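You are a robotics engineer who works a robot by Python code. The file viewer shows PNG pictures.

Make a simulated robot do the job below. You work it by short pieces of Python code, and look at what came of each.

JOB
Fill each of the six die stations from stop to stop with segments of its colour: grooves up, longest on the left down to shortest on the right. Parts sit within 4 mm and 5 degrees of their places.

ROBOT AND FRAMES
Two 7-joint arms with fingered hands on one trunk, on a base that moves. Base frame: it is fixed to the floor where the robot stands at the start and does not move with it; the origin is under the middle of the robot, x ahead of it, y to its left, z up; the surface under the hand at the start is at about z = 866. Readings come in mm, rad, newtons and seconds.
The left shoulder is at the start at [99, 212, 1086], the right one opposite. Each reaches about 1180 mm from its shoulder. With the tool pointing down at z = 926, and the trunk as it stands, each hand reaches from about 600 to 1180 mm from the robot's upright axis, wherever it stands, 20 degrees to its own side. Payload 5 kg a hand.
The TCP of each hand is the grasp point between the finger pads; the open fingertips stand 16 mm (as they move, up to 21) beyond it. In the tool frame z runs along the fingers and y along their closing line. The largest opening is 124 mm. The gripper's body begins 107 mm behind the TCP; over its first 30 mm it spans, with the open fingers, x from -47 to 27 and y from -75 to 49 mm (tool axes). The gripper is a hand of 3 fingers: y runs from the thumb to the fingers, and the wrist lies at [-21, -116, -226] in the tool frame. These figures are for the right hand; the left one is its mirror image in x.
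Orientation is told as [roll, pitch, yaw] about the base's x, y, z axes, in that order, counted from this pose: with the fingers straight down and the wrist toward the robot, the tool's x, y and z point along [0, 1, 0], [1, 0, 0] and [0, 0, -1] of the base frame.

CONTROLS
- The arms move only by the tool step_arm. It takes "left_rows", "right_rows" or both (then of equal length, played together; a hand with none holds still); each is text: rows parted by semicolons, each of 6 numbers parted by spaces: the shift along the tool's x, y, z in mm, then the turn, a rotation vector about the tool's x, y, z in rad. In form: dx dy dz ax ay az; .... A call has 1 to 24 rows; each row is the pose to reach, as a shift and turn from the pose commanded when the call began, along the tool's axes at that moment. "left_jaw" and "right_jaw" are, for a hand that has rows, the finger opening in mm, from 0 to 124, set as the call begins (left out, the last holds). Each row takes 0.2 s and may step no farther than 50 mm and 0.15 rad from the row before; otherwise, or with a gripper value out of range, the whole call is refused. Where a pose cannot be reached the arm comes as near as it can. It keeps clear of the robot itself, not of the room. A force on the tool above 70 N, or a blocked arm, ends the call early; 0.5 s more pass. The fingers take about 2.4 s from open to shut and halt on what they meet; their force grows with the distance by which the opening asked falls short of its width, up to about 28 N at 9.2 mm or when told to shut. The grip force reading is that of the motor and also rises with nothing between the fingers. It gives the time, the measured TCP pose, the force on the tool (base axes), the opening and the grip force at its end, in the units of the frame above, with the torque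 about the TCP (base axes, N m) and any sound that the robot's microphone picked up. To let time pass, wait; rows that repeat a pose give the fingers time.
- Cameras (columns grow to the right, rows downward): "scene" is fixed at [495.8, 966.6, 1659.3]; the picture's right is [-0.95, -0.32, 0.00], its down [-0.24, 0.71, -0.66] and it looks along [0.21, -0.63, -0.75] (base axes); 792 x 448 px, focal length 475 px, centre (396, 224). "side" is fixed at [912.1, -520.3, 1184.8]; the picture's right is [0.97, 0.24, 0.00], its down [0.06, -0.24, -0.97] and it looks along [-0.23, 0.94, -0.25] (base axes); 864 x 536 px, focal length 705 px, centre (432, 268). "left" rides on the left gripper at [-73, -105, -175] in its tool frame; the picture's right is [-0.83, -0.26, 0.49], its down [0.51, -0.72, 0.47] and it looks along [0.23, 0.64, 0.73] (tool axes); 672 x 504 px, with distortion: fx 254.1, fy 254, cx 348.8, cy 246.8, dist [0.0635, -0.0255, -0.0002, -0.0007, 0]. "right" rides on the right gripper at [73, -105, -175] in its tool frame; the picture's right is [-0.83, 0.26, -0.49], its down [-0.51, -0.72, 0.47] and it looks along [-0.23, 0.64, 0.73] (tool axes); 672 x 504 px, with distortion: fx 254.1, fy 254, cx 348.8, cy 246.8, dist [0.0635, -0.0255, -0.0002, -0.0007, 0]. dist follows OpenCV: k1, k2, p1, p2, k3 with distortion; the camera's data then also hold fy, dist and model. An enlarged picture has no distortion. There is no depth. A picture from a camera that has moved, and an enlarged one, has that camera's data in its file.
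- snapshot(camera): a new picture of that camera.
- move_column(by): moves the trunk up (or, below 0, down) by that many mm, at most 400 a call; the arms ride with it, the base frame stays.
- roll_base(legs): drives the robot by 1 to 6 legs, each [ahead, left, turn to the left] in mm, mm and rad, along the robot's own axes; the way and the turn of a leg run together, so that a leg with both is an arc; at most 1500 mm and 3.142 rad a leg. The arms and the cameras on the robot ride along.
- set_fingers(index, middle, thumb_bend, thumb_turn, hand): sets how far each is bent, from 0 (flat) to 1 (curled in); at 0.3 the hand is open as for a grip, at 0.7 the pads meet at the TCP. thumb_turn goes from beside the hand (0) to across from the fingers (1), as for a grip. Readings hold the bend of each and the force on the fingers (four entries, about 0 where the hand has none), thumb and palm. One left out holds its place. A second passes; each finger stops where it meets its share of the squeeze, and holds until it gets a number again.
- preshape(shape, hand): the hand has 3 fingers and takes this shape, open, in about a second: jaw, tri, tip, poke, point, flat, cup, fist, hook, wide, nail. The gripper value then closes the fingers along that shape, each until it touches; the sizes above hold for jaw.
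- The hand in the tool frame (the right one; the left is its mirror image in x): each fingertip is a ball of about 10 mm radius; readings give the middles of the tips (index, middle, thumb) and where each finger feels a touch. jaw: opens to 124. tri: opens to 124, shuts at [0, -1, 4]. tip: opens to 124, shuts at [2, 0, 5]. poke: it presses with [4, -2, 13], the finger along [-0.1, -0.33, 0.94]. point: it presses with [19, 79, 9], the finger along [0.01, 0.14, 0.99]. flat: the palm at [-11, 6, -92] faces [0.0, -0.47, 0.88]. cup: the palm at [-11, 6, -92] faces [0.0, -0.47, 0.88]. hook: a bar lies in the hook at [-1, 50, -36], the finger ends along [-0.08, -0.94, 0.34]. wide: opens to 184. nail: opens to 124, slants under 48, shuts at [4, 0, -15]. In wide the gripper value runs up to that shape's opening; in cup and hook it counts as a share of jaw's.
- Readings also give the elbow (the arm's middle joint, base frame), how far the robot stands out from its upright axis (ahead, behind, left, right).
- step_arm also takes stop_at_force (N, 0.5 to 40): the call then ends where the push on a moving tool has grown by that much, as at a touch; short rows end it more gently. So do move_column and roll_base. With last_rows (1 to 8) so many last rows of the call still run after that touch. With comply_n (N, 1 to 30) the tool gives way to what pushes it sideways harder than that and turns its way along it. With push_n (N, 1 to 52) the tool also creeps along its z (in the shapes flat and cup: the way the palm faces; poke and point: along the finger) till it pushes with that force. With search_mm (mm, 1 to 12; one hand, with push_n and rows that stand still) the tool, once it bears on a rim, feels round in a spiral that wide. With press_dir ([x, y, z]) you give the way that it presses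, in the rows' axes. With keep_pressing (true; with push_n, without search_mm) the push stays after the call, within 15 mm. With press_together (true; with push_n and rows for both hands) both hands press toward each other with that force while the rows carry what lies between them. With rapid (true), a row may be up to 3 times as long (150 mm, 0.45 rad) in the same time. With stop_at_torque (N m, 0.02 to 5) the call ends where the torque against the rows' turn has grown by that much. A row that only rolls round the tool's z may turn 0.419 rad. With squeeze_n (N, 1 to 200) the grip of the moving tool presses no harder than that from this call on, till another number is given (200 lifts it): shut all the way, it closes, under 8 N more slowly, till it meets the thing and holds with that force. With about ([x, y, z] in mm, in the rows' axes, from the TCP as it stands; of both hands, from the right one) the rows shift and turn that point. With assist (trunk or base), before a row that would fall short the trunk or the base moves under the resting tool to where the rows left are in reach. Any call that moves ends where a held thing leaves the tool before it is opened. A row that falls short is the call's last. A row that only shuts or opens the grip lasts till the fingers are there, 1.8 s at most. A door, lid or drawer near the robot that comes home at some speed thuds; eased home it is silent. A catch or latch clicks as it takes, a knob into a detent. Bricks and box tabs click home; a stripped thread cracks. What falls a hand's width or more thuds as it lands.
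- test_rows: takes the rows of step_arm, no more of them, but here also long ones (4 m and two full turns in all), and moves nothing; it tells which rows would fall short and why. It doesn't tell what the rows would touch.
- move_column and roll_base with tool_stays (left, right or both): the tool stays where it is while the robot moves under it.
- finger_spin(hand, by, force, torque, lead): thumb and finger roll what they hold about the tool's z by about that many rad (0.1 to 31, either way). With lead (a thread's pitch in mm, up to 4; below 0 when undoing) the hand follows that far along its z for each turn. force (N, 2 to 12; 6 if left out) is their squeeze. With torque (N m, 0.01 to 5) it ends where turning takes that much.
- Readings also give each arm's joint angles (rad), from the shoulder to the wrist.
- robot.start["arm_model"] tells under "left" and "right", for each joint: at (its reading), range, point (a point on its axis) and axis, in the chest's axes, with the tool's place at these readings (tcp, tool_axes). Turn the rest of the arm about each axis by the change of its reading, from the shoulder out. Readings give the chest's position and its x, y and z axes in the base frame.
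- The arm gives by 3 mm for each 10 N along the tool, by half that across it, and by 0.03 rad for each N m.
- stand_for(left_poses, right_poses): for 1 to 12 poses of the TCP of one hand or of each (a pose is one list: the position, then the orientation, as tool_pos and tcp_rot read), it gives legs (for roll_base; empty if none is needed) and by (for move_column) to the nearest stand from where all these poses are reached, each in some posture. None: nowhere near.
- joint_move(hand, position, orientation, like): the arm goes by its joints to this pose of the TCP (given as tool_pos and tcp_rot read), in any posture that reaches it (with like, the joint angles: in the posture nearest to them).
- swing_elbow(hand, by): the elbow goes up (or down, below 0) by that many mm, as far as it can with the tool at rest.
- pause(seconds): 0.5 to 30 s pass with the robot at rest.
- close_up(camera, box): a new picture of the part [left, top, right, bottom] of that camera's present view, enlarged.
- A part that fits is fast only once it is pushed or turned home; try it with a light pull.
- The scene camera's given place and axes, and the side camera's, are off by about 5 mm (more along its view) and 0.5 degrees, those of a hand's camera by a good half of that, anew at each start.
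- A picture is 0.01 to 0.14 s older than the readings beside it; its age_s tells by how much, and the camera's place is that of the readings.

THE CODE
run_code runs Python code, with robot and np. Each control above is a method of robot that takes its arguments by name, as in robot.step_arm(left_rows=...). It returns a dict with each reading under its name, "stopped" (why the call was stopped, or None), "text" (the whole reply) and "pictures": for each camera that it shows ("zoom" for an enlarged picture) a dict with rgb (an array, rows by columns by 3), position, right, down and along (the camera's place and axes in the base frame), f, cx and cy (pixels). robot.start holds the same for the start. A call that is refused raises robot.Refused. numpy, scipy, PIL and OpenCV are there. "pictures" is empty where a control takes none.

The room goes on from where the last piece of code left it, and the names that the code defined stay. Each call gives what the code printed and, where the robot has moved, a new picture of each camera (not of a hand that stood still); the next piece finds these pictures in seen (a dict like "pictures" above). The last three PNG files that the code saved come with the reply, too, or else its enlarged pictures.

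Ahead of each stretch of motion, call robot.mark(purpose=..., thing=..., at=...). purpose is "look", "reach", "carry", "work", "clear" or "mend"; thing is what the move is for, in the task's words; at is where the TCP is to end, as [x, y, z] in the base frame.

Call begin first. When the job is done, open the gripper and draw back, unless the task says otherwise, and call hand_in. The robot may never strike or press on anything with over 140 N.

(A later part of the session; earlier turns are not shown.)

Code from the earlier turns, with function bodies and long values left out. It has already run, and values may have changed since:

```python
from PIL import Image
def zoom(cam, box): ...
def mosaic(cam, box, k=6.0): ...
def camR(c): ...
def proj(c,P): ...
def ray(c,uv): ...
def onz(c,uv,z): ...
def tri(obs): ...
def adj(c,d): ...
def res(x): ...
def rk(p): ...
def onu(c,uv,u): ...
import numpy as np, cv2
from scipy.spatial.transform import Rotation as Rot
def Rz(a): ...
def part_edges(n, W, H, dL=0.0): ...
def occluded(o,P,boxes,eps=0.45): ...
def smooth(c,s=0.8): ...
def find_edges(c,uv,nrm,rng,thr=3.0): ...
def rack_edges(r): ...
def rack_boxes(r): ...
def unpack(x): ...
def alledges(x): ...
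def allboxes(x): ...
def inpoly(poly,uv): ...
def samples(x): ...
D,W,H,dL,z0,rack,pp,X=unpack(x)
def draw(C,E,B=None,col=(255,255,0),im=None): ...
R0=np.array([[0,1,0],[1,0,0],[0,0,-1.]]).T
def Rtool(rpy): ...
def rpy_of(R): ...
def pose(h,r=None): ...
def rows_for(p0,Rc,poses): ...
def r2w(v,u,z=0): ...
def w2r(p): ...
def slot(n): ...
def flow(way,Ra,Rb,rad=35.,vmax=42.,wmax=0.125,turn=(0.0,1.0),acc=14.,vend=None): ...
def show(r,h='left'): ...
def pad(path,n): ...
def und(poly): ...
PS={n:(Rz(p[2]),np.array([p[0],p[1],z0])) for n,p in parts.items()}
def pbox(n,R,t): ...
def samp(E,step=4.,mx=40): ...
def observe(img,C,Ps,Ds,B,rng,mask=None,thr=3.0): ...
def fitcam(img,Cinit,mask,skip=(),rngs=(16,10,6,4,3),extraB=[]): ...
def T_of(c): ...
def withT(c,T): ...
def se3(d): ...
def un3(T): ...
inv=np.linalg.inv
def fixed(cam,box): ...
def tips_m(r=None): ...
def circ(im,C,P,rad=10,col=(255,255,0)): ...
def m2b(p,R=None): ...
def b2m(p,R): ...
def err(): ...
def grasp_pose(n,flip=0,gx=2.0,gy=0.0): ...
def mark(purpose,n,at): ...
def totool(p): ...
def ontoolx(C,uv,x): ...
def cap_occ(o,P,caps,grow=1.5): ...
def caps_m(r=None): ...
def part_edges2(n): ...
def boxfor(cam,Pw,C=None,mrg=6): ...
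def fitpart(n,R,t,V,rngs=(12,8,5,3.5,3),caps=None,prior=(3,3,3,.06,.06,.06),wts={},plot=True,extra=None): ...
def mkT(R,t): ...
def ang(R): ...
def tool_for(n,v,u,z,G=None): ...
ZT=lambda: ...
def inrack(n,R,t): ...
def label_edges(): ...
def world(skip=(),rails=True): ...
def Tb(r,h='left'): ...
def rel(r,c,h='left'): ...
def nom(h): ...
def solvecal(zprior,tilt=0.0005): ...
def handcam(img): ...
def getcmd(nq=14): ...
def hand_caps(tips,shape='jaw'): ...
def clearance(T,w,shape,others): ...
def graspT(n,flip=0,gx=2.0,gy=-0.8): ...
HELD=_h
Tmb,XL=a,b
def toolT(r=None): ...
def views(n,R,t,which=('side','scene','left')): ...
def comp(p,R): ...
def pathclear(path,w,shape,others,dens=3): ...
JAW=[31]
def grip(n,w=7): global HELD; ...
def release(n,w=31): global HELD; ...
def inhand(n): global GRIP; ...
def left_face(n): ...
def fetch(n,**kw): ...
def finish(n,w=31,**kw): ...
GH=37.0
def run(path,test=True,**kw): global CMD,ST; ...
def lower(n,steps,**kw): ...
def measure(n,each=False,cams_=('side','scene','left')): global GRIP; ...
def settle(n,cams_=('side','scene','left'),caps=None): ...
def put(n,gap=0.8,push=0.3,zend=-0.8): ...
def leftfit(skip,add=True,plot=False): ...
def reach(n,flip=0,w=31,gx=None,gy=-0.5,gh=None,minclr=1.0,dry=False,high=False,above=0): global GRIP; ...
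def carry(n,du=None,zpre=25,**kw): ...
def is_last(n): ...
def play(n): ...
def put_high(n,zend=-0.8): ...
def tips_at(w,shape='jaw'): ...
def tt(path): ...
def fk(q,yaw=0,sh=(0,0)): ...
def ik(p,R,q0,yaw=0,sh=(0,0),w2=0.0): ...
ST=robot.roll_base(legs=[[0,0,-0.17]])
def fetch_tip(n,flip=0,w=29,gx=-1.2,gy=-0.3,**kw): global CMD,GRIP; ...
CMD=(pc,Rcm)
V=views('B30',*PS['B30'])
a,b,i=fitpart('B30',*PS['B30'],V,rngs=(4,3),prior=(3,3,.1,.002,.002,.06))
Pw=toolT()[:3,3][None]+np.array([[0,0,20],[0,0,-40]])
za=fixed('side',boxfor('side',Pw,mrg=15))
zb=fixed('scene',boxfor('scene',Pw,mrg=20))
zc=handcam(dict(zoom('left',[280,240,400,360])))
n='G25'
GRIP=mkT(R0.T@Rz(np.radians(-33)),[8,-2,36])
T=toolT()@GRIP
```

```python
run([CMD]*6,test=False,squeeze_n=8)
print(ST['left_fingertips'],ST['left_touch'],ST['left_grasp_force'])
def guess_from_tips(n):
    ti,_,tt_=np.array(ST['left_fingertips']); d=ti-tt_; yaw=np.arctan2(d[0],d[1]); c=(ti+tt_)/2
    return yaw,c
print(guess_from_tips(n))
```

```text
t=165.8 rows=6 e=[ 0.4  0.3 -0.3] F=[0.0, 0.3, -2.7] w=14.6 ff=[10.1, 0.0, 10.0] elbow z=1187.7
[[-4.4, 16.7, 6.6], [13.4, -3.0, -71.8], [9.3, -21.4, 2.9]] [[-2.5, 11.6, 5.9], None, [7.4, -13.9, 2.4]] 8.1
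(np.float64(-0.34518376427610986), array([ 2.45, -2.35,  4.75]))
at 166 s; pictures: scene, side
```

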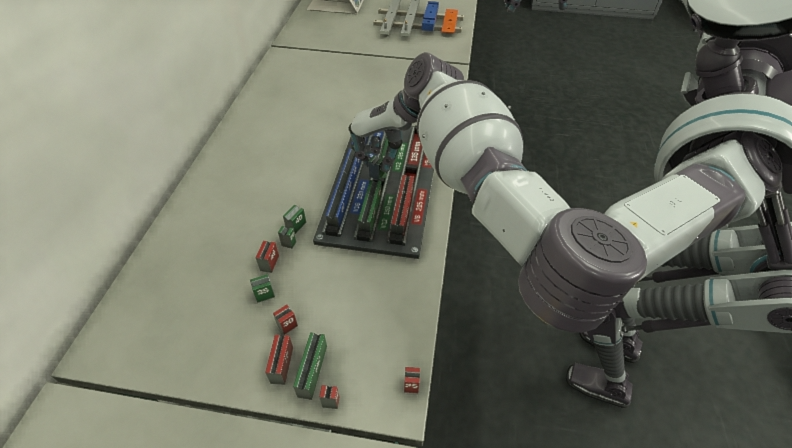

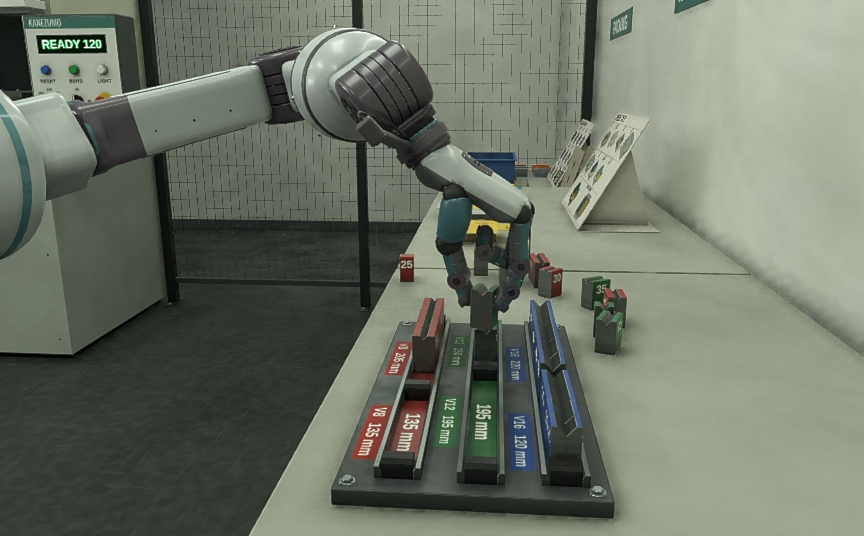

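```python
GRIP=mkT(R0.T@Rz(np.radians(-23)),[3.5,-2.5,35.5]); measure(n); measure(n)
v,u=slot(n); p,R=tool_for(n,v,u-2,51)
print(np.degrees(rpy_of(R)),p-CMD[0])
mark('carry',n,p)
run(flow([CMD[0],p+[0,0,0.01]],CMD[1],R,wmax=0.08,acc=4))
print(ST['left_fingertips']); measure(n); measure(n)
print({k:round(v,1) for k,v in clearance(Tmb@mkT(*tool_for(n,v,u,0)[::-1]),36,'tip',['B80','B60','B45','R100','R50','G45']).items()})
```

```text
leftfit 1258 0.57 tcp by cam - cmd [-0.59 -0.08 -0.35] [-0.23  0.18 -0.12]
  measured G25 [-2.25  3.73 53.88] [ -0.08   1.3  -16.92] {'side': (107, 0.52), 'scene': (92, 0.29), 'left': (89, 0.52)}
  leftfit 1260 0.57 tcp by cam - cmd [-0.58 -0.09 -0.35] [-0.22  0.18 -0.12]
  measured G25 [-2.24  3.61 53.92] [ -0.14   1.2  -16.89] {'side': (107, 0.41), 'scene': (93, 0.31), 'left': (89, 0.54)}
[-0.227 -1.192 25.929] [ 3.388 -4.288 -2.86 ]
t=167.0 rows=4 e=[-0.3 -0.3 -0.5] F=[0.0, 0.3, -1.9] w=14.6 ff=[10.0, 0.1, 9.9] elbow z=1204.1
[[-4.5, 18.2, 5.5], [13.4, -3.0, -71.8], [9.3, -21.4, 2.9]]
  leftfit 1231 0.59 tcp by cam - cmd [-0.86 -0.69 -0.72] [-0.23  0.28 -0.21]
  measured G25 [-0.33 -2.9  50.52] [ 0.03  0.97 -0.74] {'side': (136, 0.25), 'scene': (100, 0.51), 'left': (89, 0.64)}
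  leftfit 1232 0.59 tcp by cam - cmd [-0.86 -0.69 -0.72] [-0.23  0.28 -0.22]
  measured G25 [-0.34 -2.76 50.48] [-0.06  0.99 -0.68] {'side': (135, 0.29), 'scene': (100, 0.55), 'left': (88, 0.54)}
{'B80': 36.4, 'B60': 6.0, 'B45': 7.4, 'R100': 38.4, 'R50': 10.5, 'G45': 9.7}
at 167 s; pictures: scene, left, side
```

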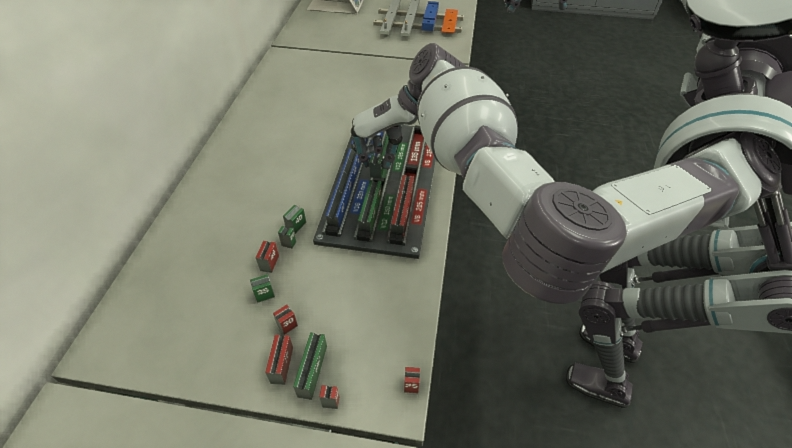

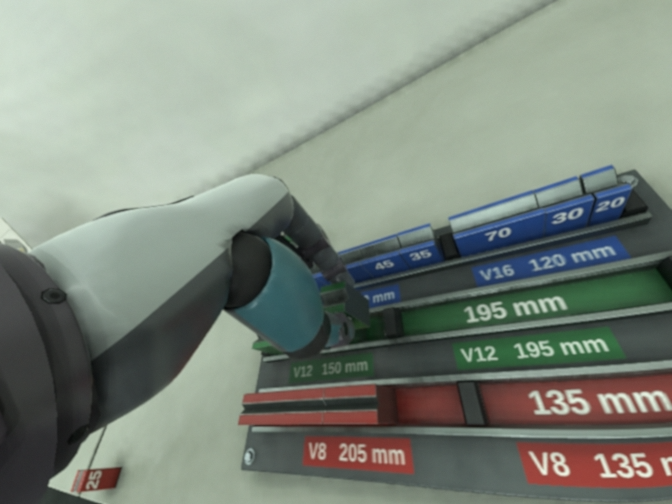

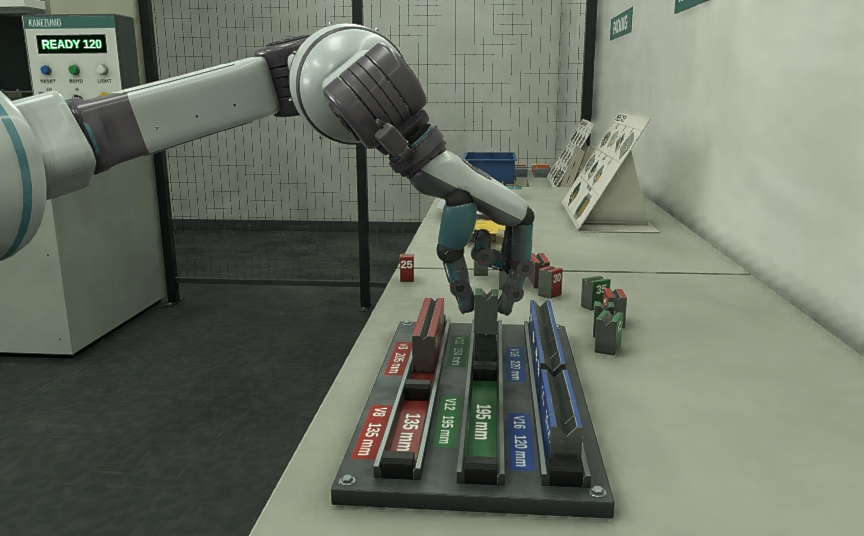

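```python
def put_high(n,zend=-0.6,sf=5):
    d=min(left_face(n),0.0); T=toolT()@GRIP; q,a=inrack(n,T[:3,:3],T[:3,3]); z=q[2]; v,u=slot(n)
    if is_last(n): mid=(d-play(n))/2; ups=[d-2.1]*4+[d-1.7,mid-0.2]+[mid]*7
    else: ups=[d-2.1]*4+[d-1.7,d-1.4,d-1.2,d-1.0,d-0.8,d-0.5,d-0.1,d*.5+0.2,d*.5+0.3]
    zs=[48.5,44,37,30,24,19.5,15,10.5,6,2.8,0.9,-0.1,zend]
    path=[tool_for(n,v,u+du,zz) for du,zz in zip(ups,zs)]
    da=np.linalg.norm(Rot.from_matrix(CMD[1].T@path[0][1]).as_rotvec())
    if da>0.035 or q[1]>d-0.3:
        p1,R1_=tool_for(n,v,u+ups[0],max(z-0.5,50)); k=int(np.ceil(da/0.07)) or 1
        path=[(CMD[0]+(p1-CMD[0])*(i+1)/k,CMD[1]@Rot.from_rotvec(Rot.from_matrix(CMD[1].T@R1_).as_rotvec()*(i+1)/k).as_matrix()) for i in range(k)]+path
    mark('carry',n,path[-1][0]); run(path,stop_at_force=sf)
    R1,t1=measure(n); q,a=inrack(n,R1,t1)
    if ST['stopped'] or q[2]>1.3 or abs(q[0])>1.3 or (q[1]<d-0.7 and not is_last(n)) or np.abs(a).max()>3: raise RuntimeError('not seated')
put_high('G25'); release('G25',33); print(ST['left_fingertips']); settle('G25')
```

```text
t=170.0 rows=13 e=[0.8 0.  1.1] F=[-1.4, 0.5, -1.0] w=14.6 ff=[9.6, 0.0, 10.6] elbow z=1184.7
  leftfit 935 0.57 tcp by cam - cmd [-0.27  0.16  0.22] [ 0.11  0.09 -0.11]
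  measured G25 [0.79 0.04 0.24] [ 0.65 -0.34 -0.02] {'side': (119, 0.87), 'scene': (56, 0.62), 'left': (87, 0.43)}
t=171.7 rows=1 e=[-0.3 -0.5 -0.1] F=[1.0, 1.0, 0.0] w=35.3 ff=[0.0, 0.0, 0.1] elbow z=1184.7
[[-1.0, 25.6, 5.6], [13.2, -4.7, -57.4], [0.5, -27.3, 2.6]]
  leftfit 919 0.57 tcp by cam - cmd [-0.3   0.16 -0.93] [ 0.1   0.12 -0.11]
  standing G25 [ 0.29 -0.53  0.57] [-0.02  0.04  1.42] {'side': (113, 0.58), 'scene': (71, 0.61), 'left': (62, 1.0)}
at 172 s; pictures: scene, left, side
```

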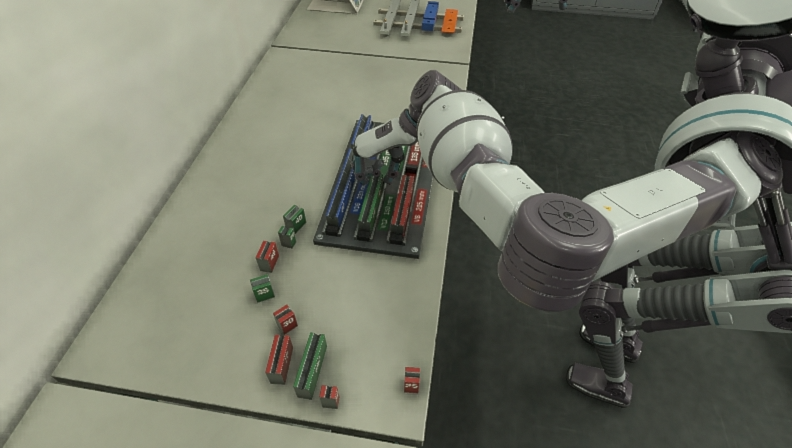

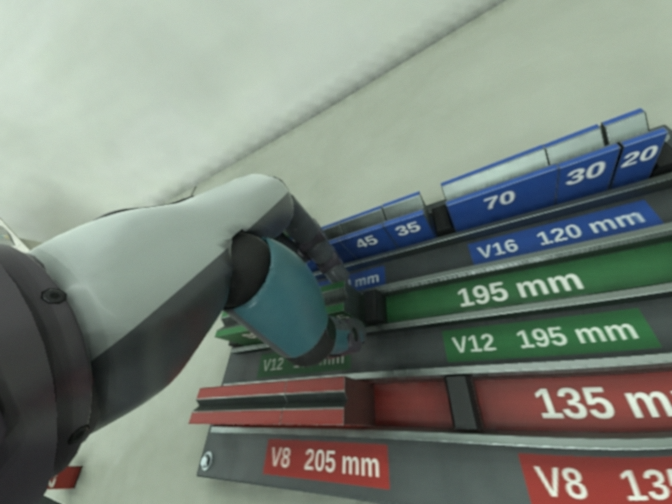

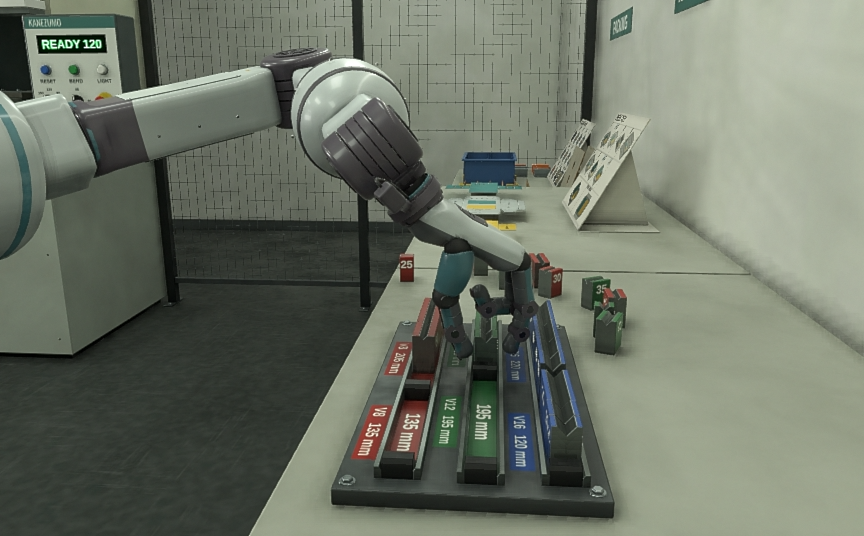

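```python
def grip(n,w=7,sq=200):
    global HELD
    run([CMD],test=False,left_jaw=w,squeeze_n=sq); JAW[0]=w; HELD=n; print('   touch',ST.get('left_touch'),'tips',ST['left_fingertips'])
    if not 15<ST['left_grip_width']<27: raise RuntimeError('odd grip')
    if ST['left_shape']=='tip' and abs(guess_from_tips(n)[0])>0.17: raise RuntimeError('skew pinch')
def fetch_tip(n,flip=0,w=29,gx=-1.0,gy=-0.3,**kw):
    global GRIP,CMD
    reach(n,flip=flip,w=w,gx=gx,gy=gy,**kw); grip(n,sq=12)
    GRIP=se3([0,-0.3-GRIP[1,3],0,0,0,0])@GRIP
    carry(n,du=-2.0,zpre=52); measure(n); print('   grip',GRIP[:3,3].round(1),ang(R0@GRIP[:3,:3]),ST['left_fingertips'])
    if abs(guess_from_tips(n)[0])>0.17: raise RuntimeError('skew pinch')
for m in ('R25','R30','R70','R20','G100'): settle(m,('side','scene'))
fetch_tip('R30')
```

```text
standing R25 [ 0.01  0.07 -0.1 ] [0.01 0.28 0.21] {'side': (142, 0.37), 'scene': (145, 0.34)}
  standing R30 [ 0.06 -0.06 -0.02] [0.19 0.29 0.  ] {'side': (122, 0.19), 'scene': (150, 0.24)}
  standing R70 [-0.14  0.16 -0.08] [ 0.19  0.14 -0.06] {'side': (50, 0.13), 'scene': (218, 0.19)}
  standing R20 [ 0.07 -0.09 -0.02] [-0.05 -0.02  0.22] {'side': (18, 1.03), 'scene': (130, 0.35)}
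  standing G100 [-0.01  0.07 -0.05] [-0.02  0.07  0.07] {'side': (17, 0.87), 'scene': (214, 0.34)}
  reach R30 yaw -31.5 rows 16 clear {'R70': 5.3}
t=175.3 rows=16 e=[-1.3 -0.2 -0.6] F=[0.1, 0.2, 0.4] w=31.2 ff=[0.1, 0.1, 0.1] elbow z=1110.5
t=176.7 rows=1 e=[-1.1 -0.3 -0.4] F=[0.8, -0.4, -0.5] w=21.3 ff=[10.3, 0.0, 10.0] elbow z=1110.5
   touch [[-2.3, 12.3, 5.4], None, [0.1, -14.6, 2.9]] tips [[-2.6, 18.0, 4.0], [11.4, -4.3, -66.1], [0.0, -22.5, 2.7]]
t=180.9 rows=19 e=[ 0.4 -1.   0.2] F=[0.3, -0.3, -2.9] w=20.7 ff=[10.0, 0.0, 9.8] elbow z=1198.2
  leftfit 876 0.5 tcp by cam - cmd [ 0.2  -0.53 -0.46] [ 0.03 -0.08 -0.08]
  measured R30 [-0.46 -2.97 52.97] [-0.39  0.33 -0.81] {'side': (135, 0.45), 'scene': (112, 0.58), 'left': (95, 0.38)}
   grip [-2.  -0.8 36. ] [-0.2   0.62 -0.81] [[-2.6, 18.0, 4.0], [11.6, -2.2, -71.2], [-0.9, -22.2, 3.5]]
at 181 s; pictures: scene, left, side
```

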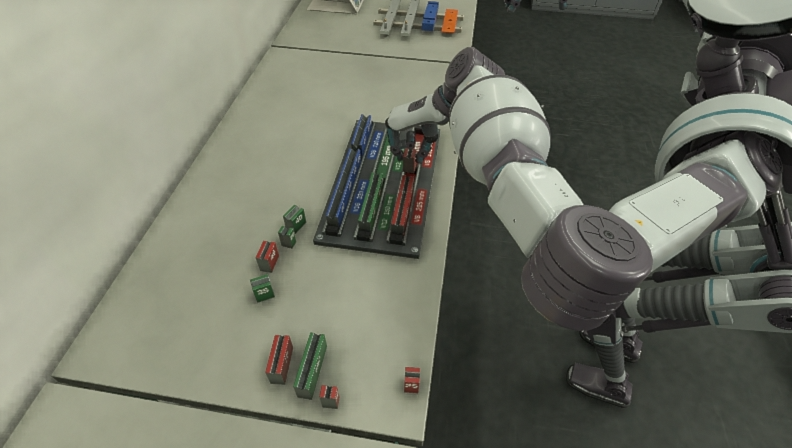

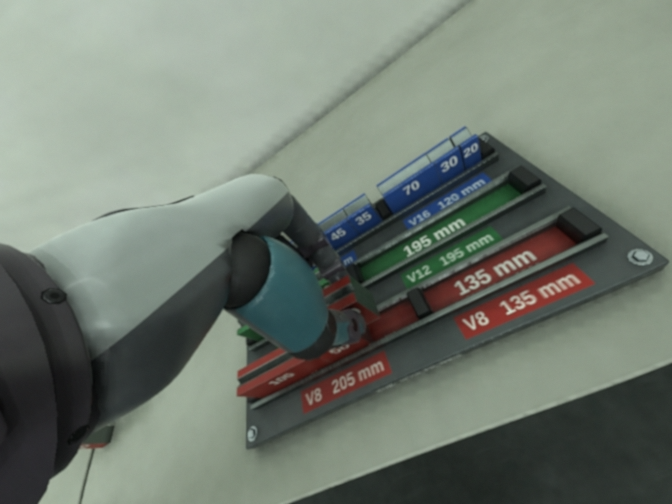

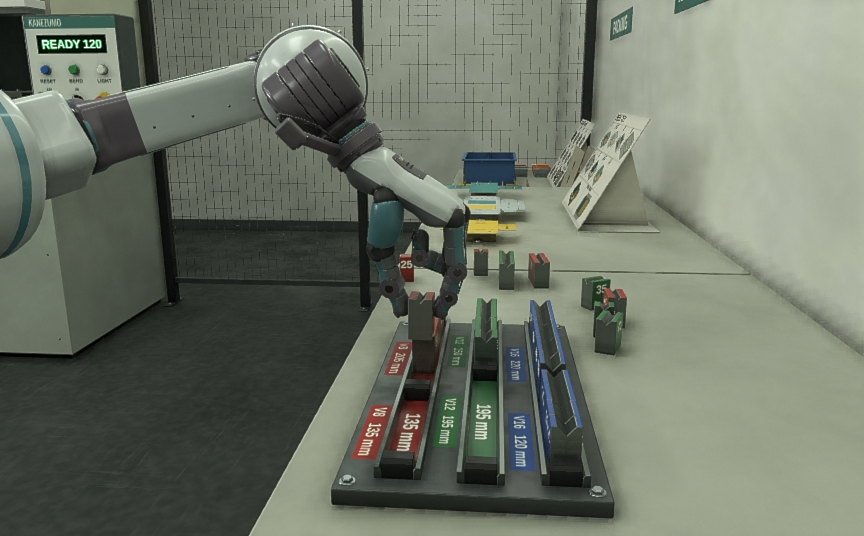

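```python
put_high('R30'); release('R30',29); settle('R30')
reach('R25',flip=0,w=29,dry=True); reach('R25',flip=1,w=29,dry=True)
fetch_tip('R25',flip=0)
```

```text
t=184.0 rows=13 e=[ 0.7 -1.5  1.2] F=[0.8, -2.2, -0.8] w=20.6 ff=[10.4, 0.0, 10.5] elbow z=1177.8
  leftfit 609 0.37 tcp by cam - cmd [-0.21 -0.42  0.18] [ 0.15 -0.13 -0.15]
  measured R30 [0.04 0.56 0.12] [ 0.71 -0.67 -0.13] {'side': (112, 0.69), 'scene': (86, 0.51), 'left': (85, 0.53)}
t=185.4 rows=1 e=[ 0.1 -0.2 -1. ] F=[0.0, -0.2, -0.5] w=27.6 ff=[0.1, 0.0, 0.0] elbow z=1177.8
  leftfit 602 0.36 tcp by cam - cmd [-0.34 -0.02 -1.03] [ 0.13 -0.1  -0.13]
  standing R30 [-0.36  0.03  0.18] [ 0.03 -0.15 -0.24] {'side': (138, 0.91), 'scene': (83, 0.49), 'left': (91, 0.42)}
  reach R25 yaw -75.2 rows 19 clear {}
every row is in reach
left fingertips at the last pose, as now bent (base frame): [[578.0, 622.0, 881.0], [585.0, 652.0, 949.0], [568.0, 671.0, 882.0]]
  reach R25 yaw 104.8 rows 20 clear {}
every row is in reach
left fingertips at the last pose, as now bent (base frame): [[566.0, 669.0, 881.0], [560.0, 640.0, 949.0], [577.0, 621.0, 882.0]]
  reach R25 yaw -75.2 rows 19 clear {}
t=189.7 rows=19 e=[-1.  -1.2 -1. ] F=[0.5, 0.5, 0.1] w=27.5 ff=[0.1, 0.1, 0.0] elbow z=1005.6
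t=191.1 rows=1 e=[-0.9 -1.2 -1.3] F=[-0.6, -0.2, -0.5] w=19.8 ff=[11.6, 0.1, 11.8] elbow z=1005.6
   touch [[-1.1, 12.2, 6.1], None, [0.1, -14.3, 2.9]] tips [[-2.4, 19.6, 4.7], [12.9, -5.6, -64.8], [-0.3, -22.2, 2.0]]
t=195.7 rows=21 e=[ 0.5 -0.4 -1.3] F=[0.9, 0.7, -3.5] w=19.7 ff=[11.4, 0.0, 11.5] elbow z=1204.6
  leftfit 816 0.5 tcp by cam - cmd [-0.64 -0.36 -0.84] [ 0.09  0.16 -0.01]
  measured R25 [-1.64 -1.43 52.19] [-1.13  0.53 -2.76] {'side': (116, 0.55), 'scene': (105, 0.51), 'left': (88, 0.43)}
   grip [-0.4 -1.9 36.8] [-1.14  0.81 -2.76] [[-2.4, 19.6, 4.7], [12.4, -2.1, -70.4], [-0.3, -22.2, 2.0]]
at 196 s; pictures: scene, left, side
```

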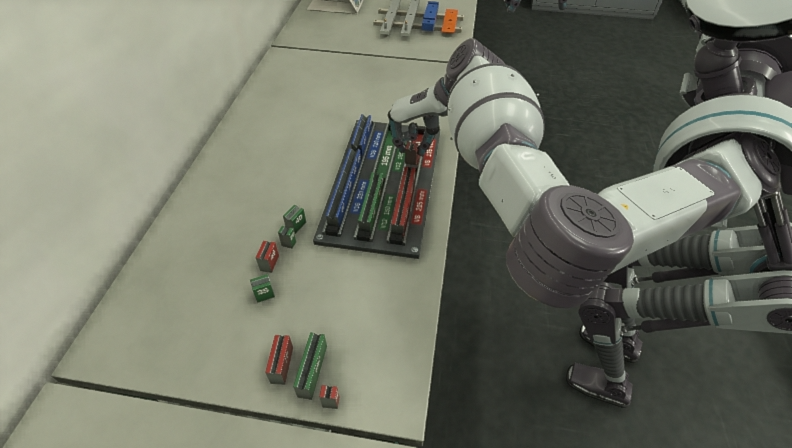

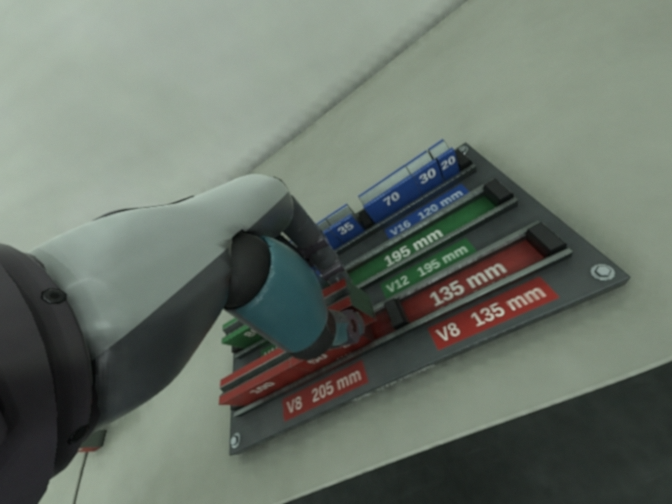

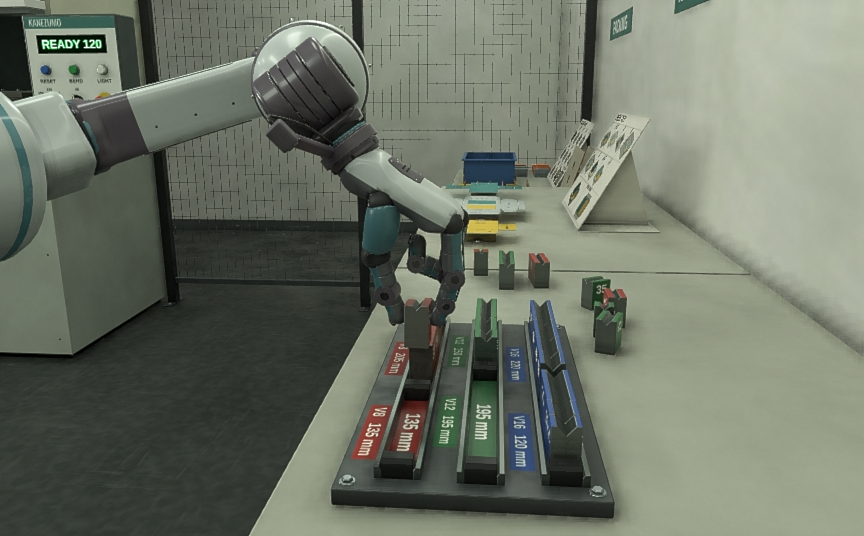

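```python
put_high('R25'); release('R25',29); settle('R25')
def rise_and_shape(prev,nxt,shape,dy=45):
    global ST
    a=CMD[0]; d=m2b(PS[nxt][1])-a; d[2]=0; d*=dy/np.linalg.norm(d); tgt=a+d+[0,0,68]
    mark('clear',prev,tgt)
    run(flow([a,a+[0,0,68],tgt],CMD[1],Rtool([0,0,rack['th']+0.01]),rad=[(38,40)],turn=(0.4,1.0),acc=12))
    mark('reach',nxt,m2b(PS[nxt][1]+[0,0,GH]))
    ST=robot.preshape(shape=shape,hand='left'); JAW[0]=124; print(ST['left_shape'],ST['left_fingertips'])
rise_and_shape('R25','R70','jaw')
for w in (27,29,31):
    for gy in (-0.5,-2.0):
        for gh in (37,39):
            T=graspT('R70',0,1.0,gy); T[2,3]+=gh-GH
            print(w,gy,gh,{k:round(v,1) for k,v in clearance(T,w,'jaw',['G100','R70']).items()})
print({k:round(v,1) for k,v in clearance(graspT('G100',0,1.0,-0.5),31,'jaw',['R20']).items()})
```

```text
t=199.0 rows=14 e=[-0.  -1.   0.7] F=[-0.2, 0.3, 0.4] w=19.7 ff=[11.3, 0.1, 11.9] elbow z=1195.6
  leftfit 620 0.36 tcp by cam - cmd [-0.67 -0.54 -0.35] [0.2  0.04 0.05]
  measured R25 [ 0.12 -0.74  0.06] [ 0.67 -0.57 -0.04] {'side': (101, 0.68), 'scene': (82, 0.64), 'left': (76, 0.47)}
t=200.5 rows=1 e=[ 0.1 -0.9  0.4] F=[0.5, 0.5, 0.5] w=27.4 ff=[0.0, 0.1, 0.1] elbow z=1195.6
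  leftfit 609 0.35 tcp by cam - cmd [-0.4  -0.41 -0.85] [0.18 0.05 0.05]
  standing R25 [ 0.3  -0.67  0.24] [ 0.84 -0.87  0.15] {'side': (106, 0.95), 'scene': (90, 0.82), 'left': (82, 0.46)}
t=202.3 rows=6 e=[-0.2  0.5 -0.1] F=[0.7, 0.5, 0.1] w=27.6 ff=[0.0, 0.1, 0.0] elbow z=1192.3
jaw [[-9.1, 70.2, 4.3], [16.2, 64.5, 4.9], [0.4, -71.3, 3.2]]
27 -0.5 37 {'G100': 1.9, 'R70': -0.4}
27 -0.5 39 {'G100': 3.3, 'R70': -0.4}
27 -2.0 37 {'G100': 2.9, 'R70': -1.9}
27 -2.0 39 {'G100': 4.4, 'R70': -1.9}
29 -0.5 37 {'G100': 1.3, 'R70': 0.6}
29 -0.5 39 {'G100': 2.4, 'R70': 0.6}
29 -2.0 37 {'G100': 2.2, 'R70': -0.9}
29 -2.0 39 {'G100': 3.7, 'R70': -0.9}
31 -0.5 37 {'G100': 0.6, 'R70': 1.6}
31 -0.5 39 {'G100': 1.5, 'R70': 1.6}
31 -2.0 37 {'G100': 1.6, 'R70': 0.1}
31 -2.0 39 {'G100': 2.9, 'R70': 0.1}
{'R20': 25.1}
at 203 s; pictures: scene, left, side
```

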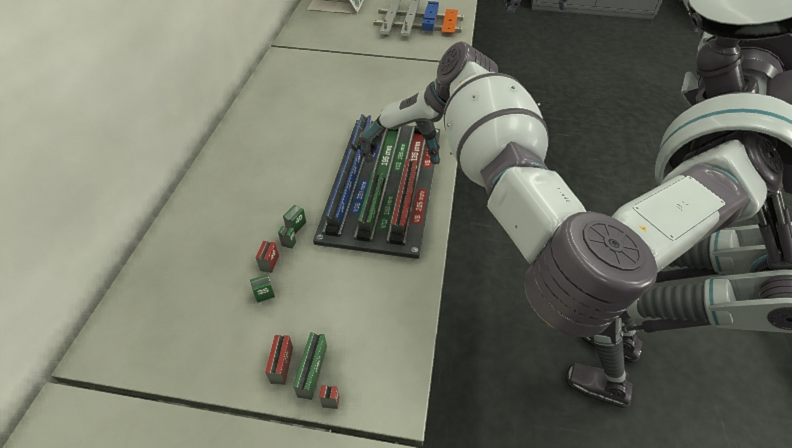

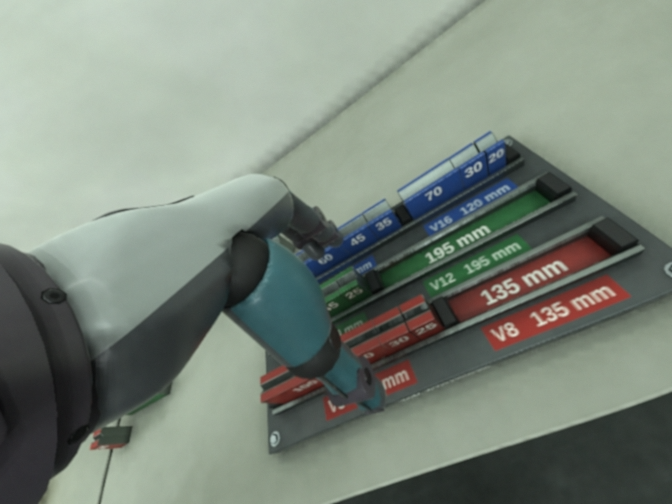

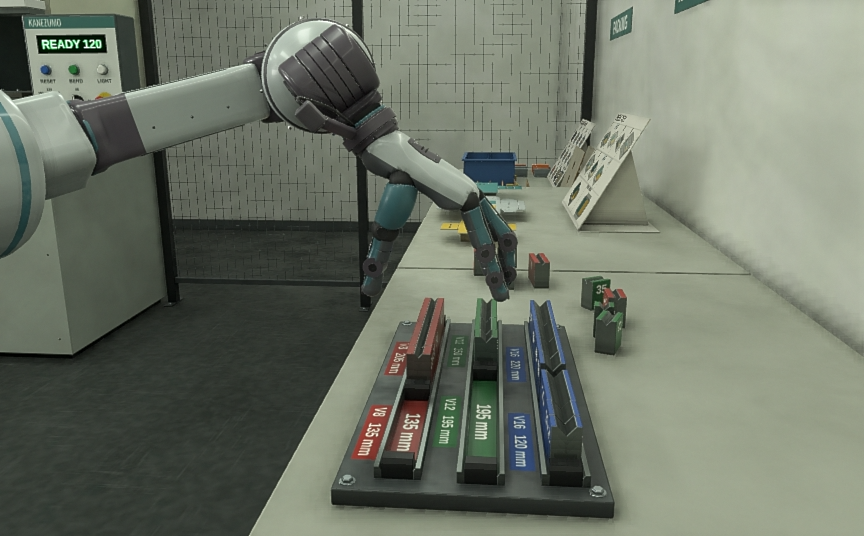

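```python
reach('R70',w=29,gx=1.0,gy=-0.5,gh=39,high=True,above=26)
print(ST['left_fingertips']); CL=leftfit(())
Pw=np.array(ST['left_fingertips'])@toolT()[:3,:3].T+toolT()[:3,3]
za=fixed('side',boxfor('side',Pw,mrg=25))
Image.fromarray(cv2.resize(circ(za['rgb'].copy(),za,Pw)[60:536,150:720],None,fx=1.5,fy=1.5)).save('a.png')
```

```text
reach R70 yaw 15.0 rows 16 clear {}
t=208.1 rows=16 e=[-0.1  0.5 -0.7] F=[0.5, 0.5, 0.4] w=28.2 ff=[0.0, 0.0, 0.0] elbow z=1090.0
[[-8.7, 23.8, 4.6], [15.9, 24.5, 5.6], [0.3, -24.4, 4.7]]
  leftfit 269 0.38 tcp by cam - cmd [-1.05  0.11 -0.36] [-0.36  0.25  0.27]
at 208 s; pictures: scene, left, side, a.png
```

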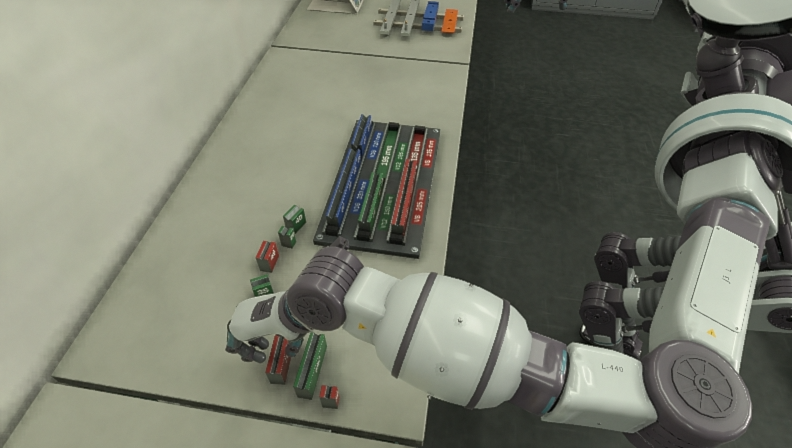

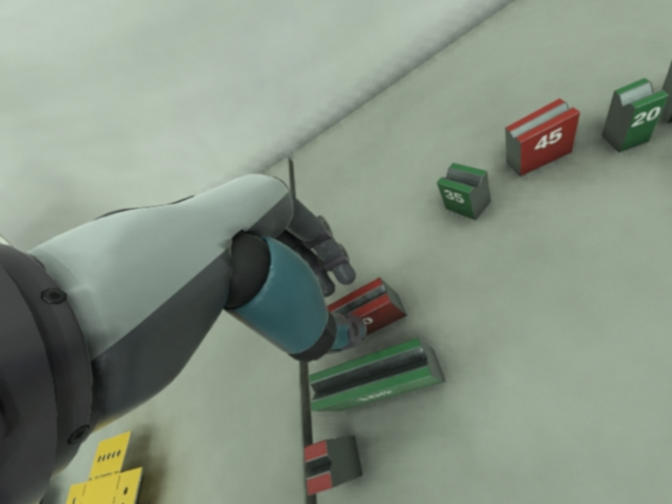

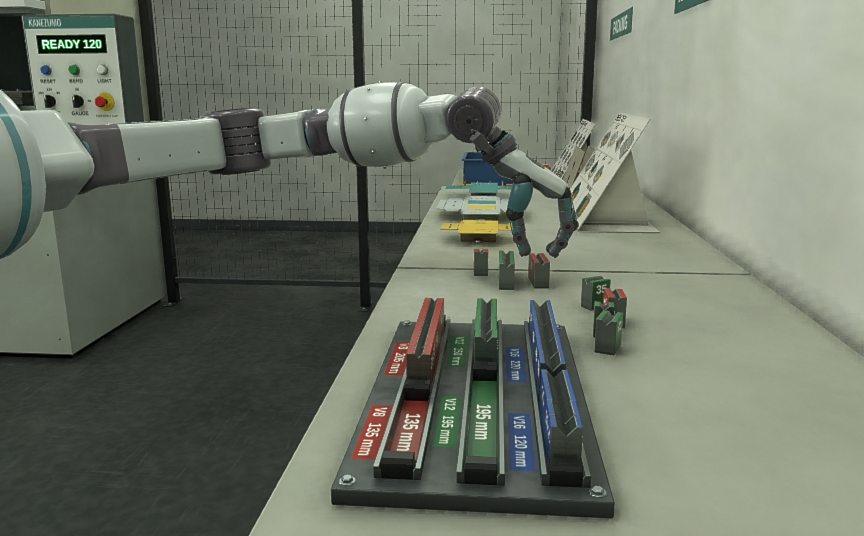

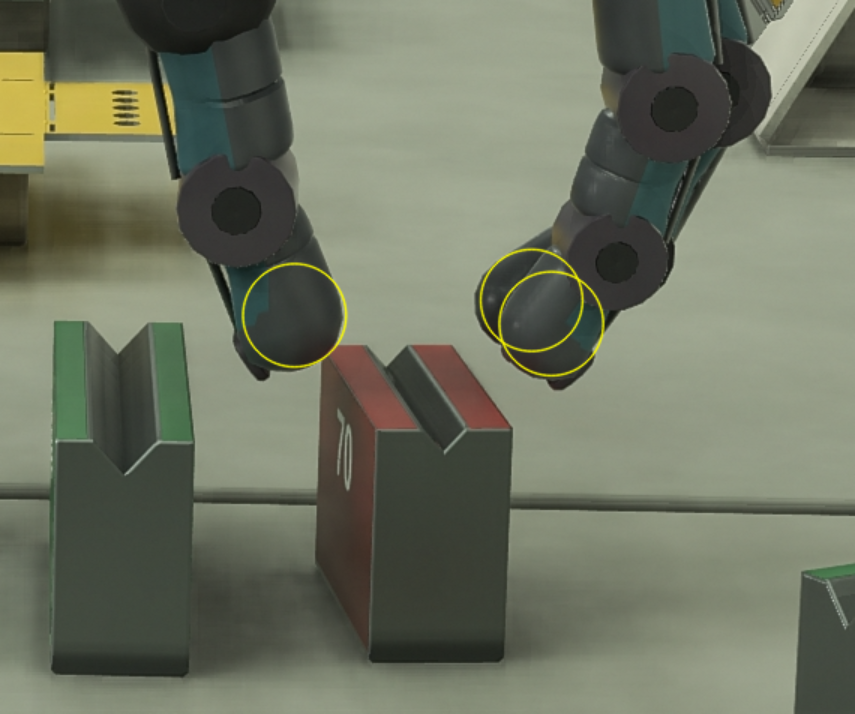

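```python
n='R70'; p=CMD[0]-[0,0,26]-CMD[1][:,1]*0.2; mark('reach',n,p)
run(flow([CMD[0],p],CMD[1],CMD[1]@Rot.from_rotvec([0,0,1e-4]).as_matrix(),acc=4),stop_at_force=5); GRIP=inv(toolT())@mkT(*PS[n])
assert max(ST['left_finger forces'])<1 and not ST['stopped']
def inhand(n):
    global GRIP
    T=toolT()@GRIP; V=views(n,T[:3,:3],T[:3,3]); V['left']=withT(V['left'],T_of(leftfit((n,))))
    a,b,i=fitpart(n,T[:3,:3],T[:3,3],V); G=inv(toolT())@mkT(a,b); d=inv(GRIP)@G
    print('  in hand, change',d[:3,3].round(2),ang(d[:3,:3]),i)
    if np.linalg.norm(d[:3,3])>3 or np.abs(ang(d[:3,:3])).max()>3: raise RuntimeError('part moved in the grip')
grip(n); inhand(n); carry(n,du=-1.5); measure(n)
```

```text
t=209.5 rows=4 e=[-0.3 -0.4 -2.1] F=[0.0, 0.6, -0.2] w=28.2 ff=[0.0, 0.0, 0.1] elbow z=1084.6
t=210.7 rows=1 e=[-0.5 -0.5 -2.2] F=[-0.7, -0.8, 0.5] w=20.9 ff=[15.9, 9.9, 26.3] elbow z=1086.6
   touch [[-8.6, 13.7, 4.8], [15.7, 13.6, 5.1], [-0.4, -11.8, 3.1]] tips [[-8.4, 20.3, 4.4], [15.0, 21.9, 5.0], [-0.9, -19.8, 3.1]]
  leftfit 185 0.6 tcp by cam - cmd [-1.24 -0.35 -2.33] [-0.4   0.08  0.22]
  in hand, change [ 0.07 -0.18  0.11] [-0.18 -0.2   0.24] {'side': (171, 0.21), 'scene': (130, 0.31), 'left': (123, 0.21)}
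t=216.4 rows=24 e=[-0.1 -0.9 -0.9] F=[-0.3, 0.0, -6.2] w=20.8 ff=[16.0, 9.9, 25.9] elbow z=1220.1
  leftfit 538 0.59 tcp by cam - cmd [-0.35  0.41 -2.01] [-0.07  0.04  0.14]
  measured R70 [ 0.81 -1.13 25.46] [0.07 0.14 1.02] {'side': (171, 0.52), 'scene': (179, 0.37), 'left': (123, 0.48)}
at 216 s; pictures: scene, left, side
```

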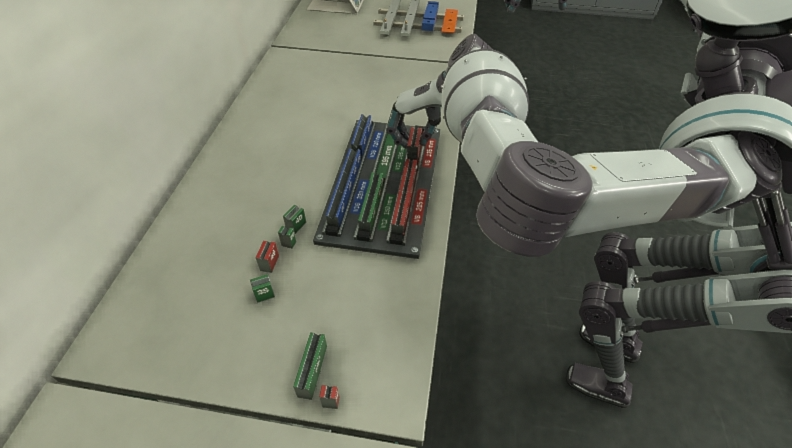

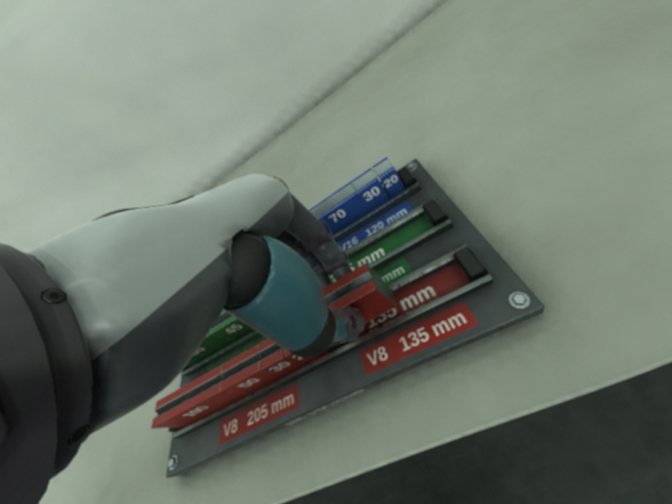

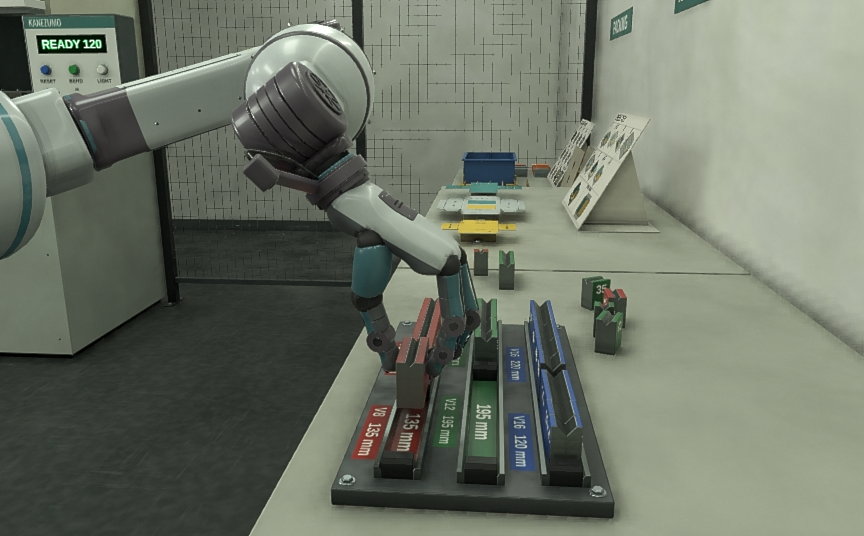

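```python
finish('R70')
fetch('R45',w=31)
finish('R45')
fetch('G100',w=31)
```

```text
t=218.6 rows=9 e=[0.  0.  0.6] F=[2.9, -1.7, -5.9] w=20.9 ff=[16.8, 11.1, 25.4] elbow z=1212.3
  leftfit 476 0.56 tcp by cam - cmd [-0.94 -0.02 -0.81] [ 0.12 -0.27  0.13]
  measured R70 [-0.45  0.32  0.48] [ 0.16 -0.3  -0.11] {'side': (182, 0.56), 'scene': (154, 0.68), 'left': (99, 0.71)}
t=220.6 rows=1 e=[ 0.6 -0.6 -0.4] F=[0.1, 0.8, -0.8] w=32.0 ff=[0.1, 0.0, 0.0] elbow z=1211.5
  leftfit 471 0.57 tcp by cam - cmd [-1.07  0.11 -1.07] [ 0.1  -0.24  0.16]
  standing R70 [-0.6   0.46 -0.18] [ 0.08  0.19 -0.03] {'side': (199, 0.58), 'scene': (152, 0.6), 'left': (108, 0.88)}
  reach R45 yaw 8.6 rows 17 clear {}
t=224.5 rows=17 e=[-0.4 -1.1  0.3] F=[0.2, -0.1, 0.4] w=32.0 ff=[0.1, 0.0, 0.1] elbow z=1146.9
t=225.7 rows=1 e=[-0.2 -2.  -1.8] F=[-0.6, -0.5, -0.4] w=21.4 ff=[15.7, 8.4, 24.8] elbow z=1147.8
   touch [[-7.9, 12.5, 3.9], [15.4, 12.9, 4.7], [-0.5, -12.8, 3.1]] tips [[-7.7, 20.8, 4.0], [16.3, 19.7, 5.0], [0.3, -19.8, 3.2]]
  leftfit 211 0.35 tcp by cam - cmd [-0.8  -0.72 -1.01] [-0.03  0.03 -0.09]
  in hand, change [-0.18  0.31  0.16] [0.19 0.04 1.17] {'side': (86, 0.37), 'scene': (125, 0.26), 'left': (104, 0.24)}
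t=230.2 rows=21 e=[-1.3 -1.1  1.9] F=[-0.4, -0.1, -4.7] w=20.7 ff=[15.7, 8.9, 24.4] elbow z=1238.7
  leftfit 307 0.55 tcp by cam - cmd [-1.14 -0.46 -0.57] [-0.12 -0.12  0.18]
  measured R45 [-0.62 -2.99 25.63] [-0.12  0.39  0.57] {'side': (154, 0.63), 'scene': (141, 0.61), 'left': (104, 0.37)}
t=232.2 rows=9 e=[-0.  -0.8 -0. ] F=[0.3, -0.2, -4.4] w=21.1 ff=[15.8, 9.8, 25.9] elbow z=1229.2
  leftfit 261 0.55 tcp by cam - cmd [-0.27 -0.41  0.43] [-0.08 -0.23  0.31]
  measured R45 [0.54 0.49 0.52] [ 0.17  0.46 -0.27] {'side': (124, 0.69), 'scene': (110, 0.47), 'left': (86, 0.42)}
t=233.4 rows=1 e=[-1.3 -0.2 -0.2] F=[0.0, -0.1, 0.0] w=31.0 ff=[0.1, 0.0, 0.0] elbow z=1229.2
  leftfit 245 0.51 tcp by cam - cmd [-0.31  0.21 -0.64] [-0.09 -0.2   0.36]
  standing R45 [ 0.72  0.38 -0.06] [ 0.1  -0.18 -0.41] {'side': (129, 0.72), 'scene': (111, 0.62), 'left': (98, 0.44)}
  reach G100 yaw 9.2 rows 22 clear {}
t=238.3 rows=22 e=[-1.  -0.5  0.1] F=[0.2, -0.5, 0.2] w=30.1 ff=[0.1, 0.0, 0.0] elbow z=1045.4
t=239.6 rows=1 e=[-0.8 -0.5 -0.1] F=[0.3, 0.2, -0.2] w=18.9 ff=[16.8, 9.3, 25.4] elbow z=1045.4
   touch [[-7.5, 13.2, 5.0], [15.6, 13.8, 4.3], [-0.2, -12.9, 2.7]] tips [[-8.3, 19.8, 4.7], [15.2, 19.6, 4.7], [-0.1, -19.3, 3.0]]
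  leftfit 47 0.19 tcp by cam - cmd [-1.17 -0.39 -0.85] [-0.23  0.04  0.29]
  in hand, change [ 0.01 -0.86  0.44] [-0.26 -0.42  0.09] {'side': (178, 0.54), 'scene': (121, 0.54), 'left': (120, 0.47)}
t=245.0 rows=22 e=[ 0.3 -0.  -0.3] F=[0.7, 0.2, -8.6] w=17.8 ff=[16.1, 8.8, 25.0] elbow z=1211.3
  leftfit 1079 0.55 tcp by cam - cmd [-0.46  0.16 -1.37] [-0.28  0.04  0.1 ]
  measured G100 [ 0.03 -2.43 24.62] [-1.11  0.29  0.89] {'side': (161, 0.7), 'scene': (173, 0.32), 'left': (118, 0.91)}
at 245 s; pictures: scene, left, side
```

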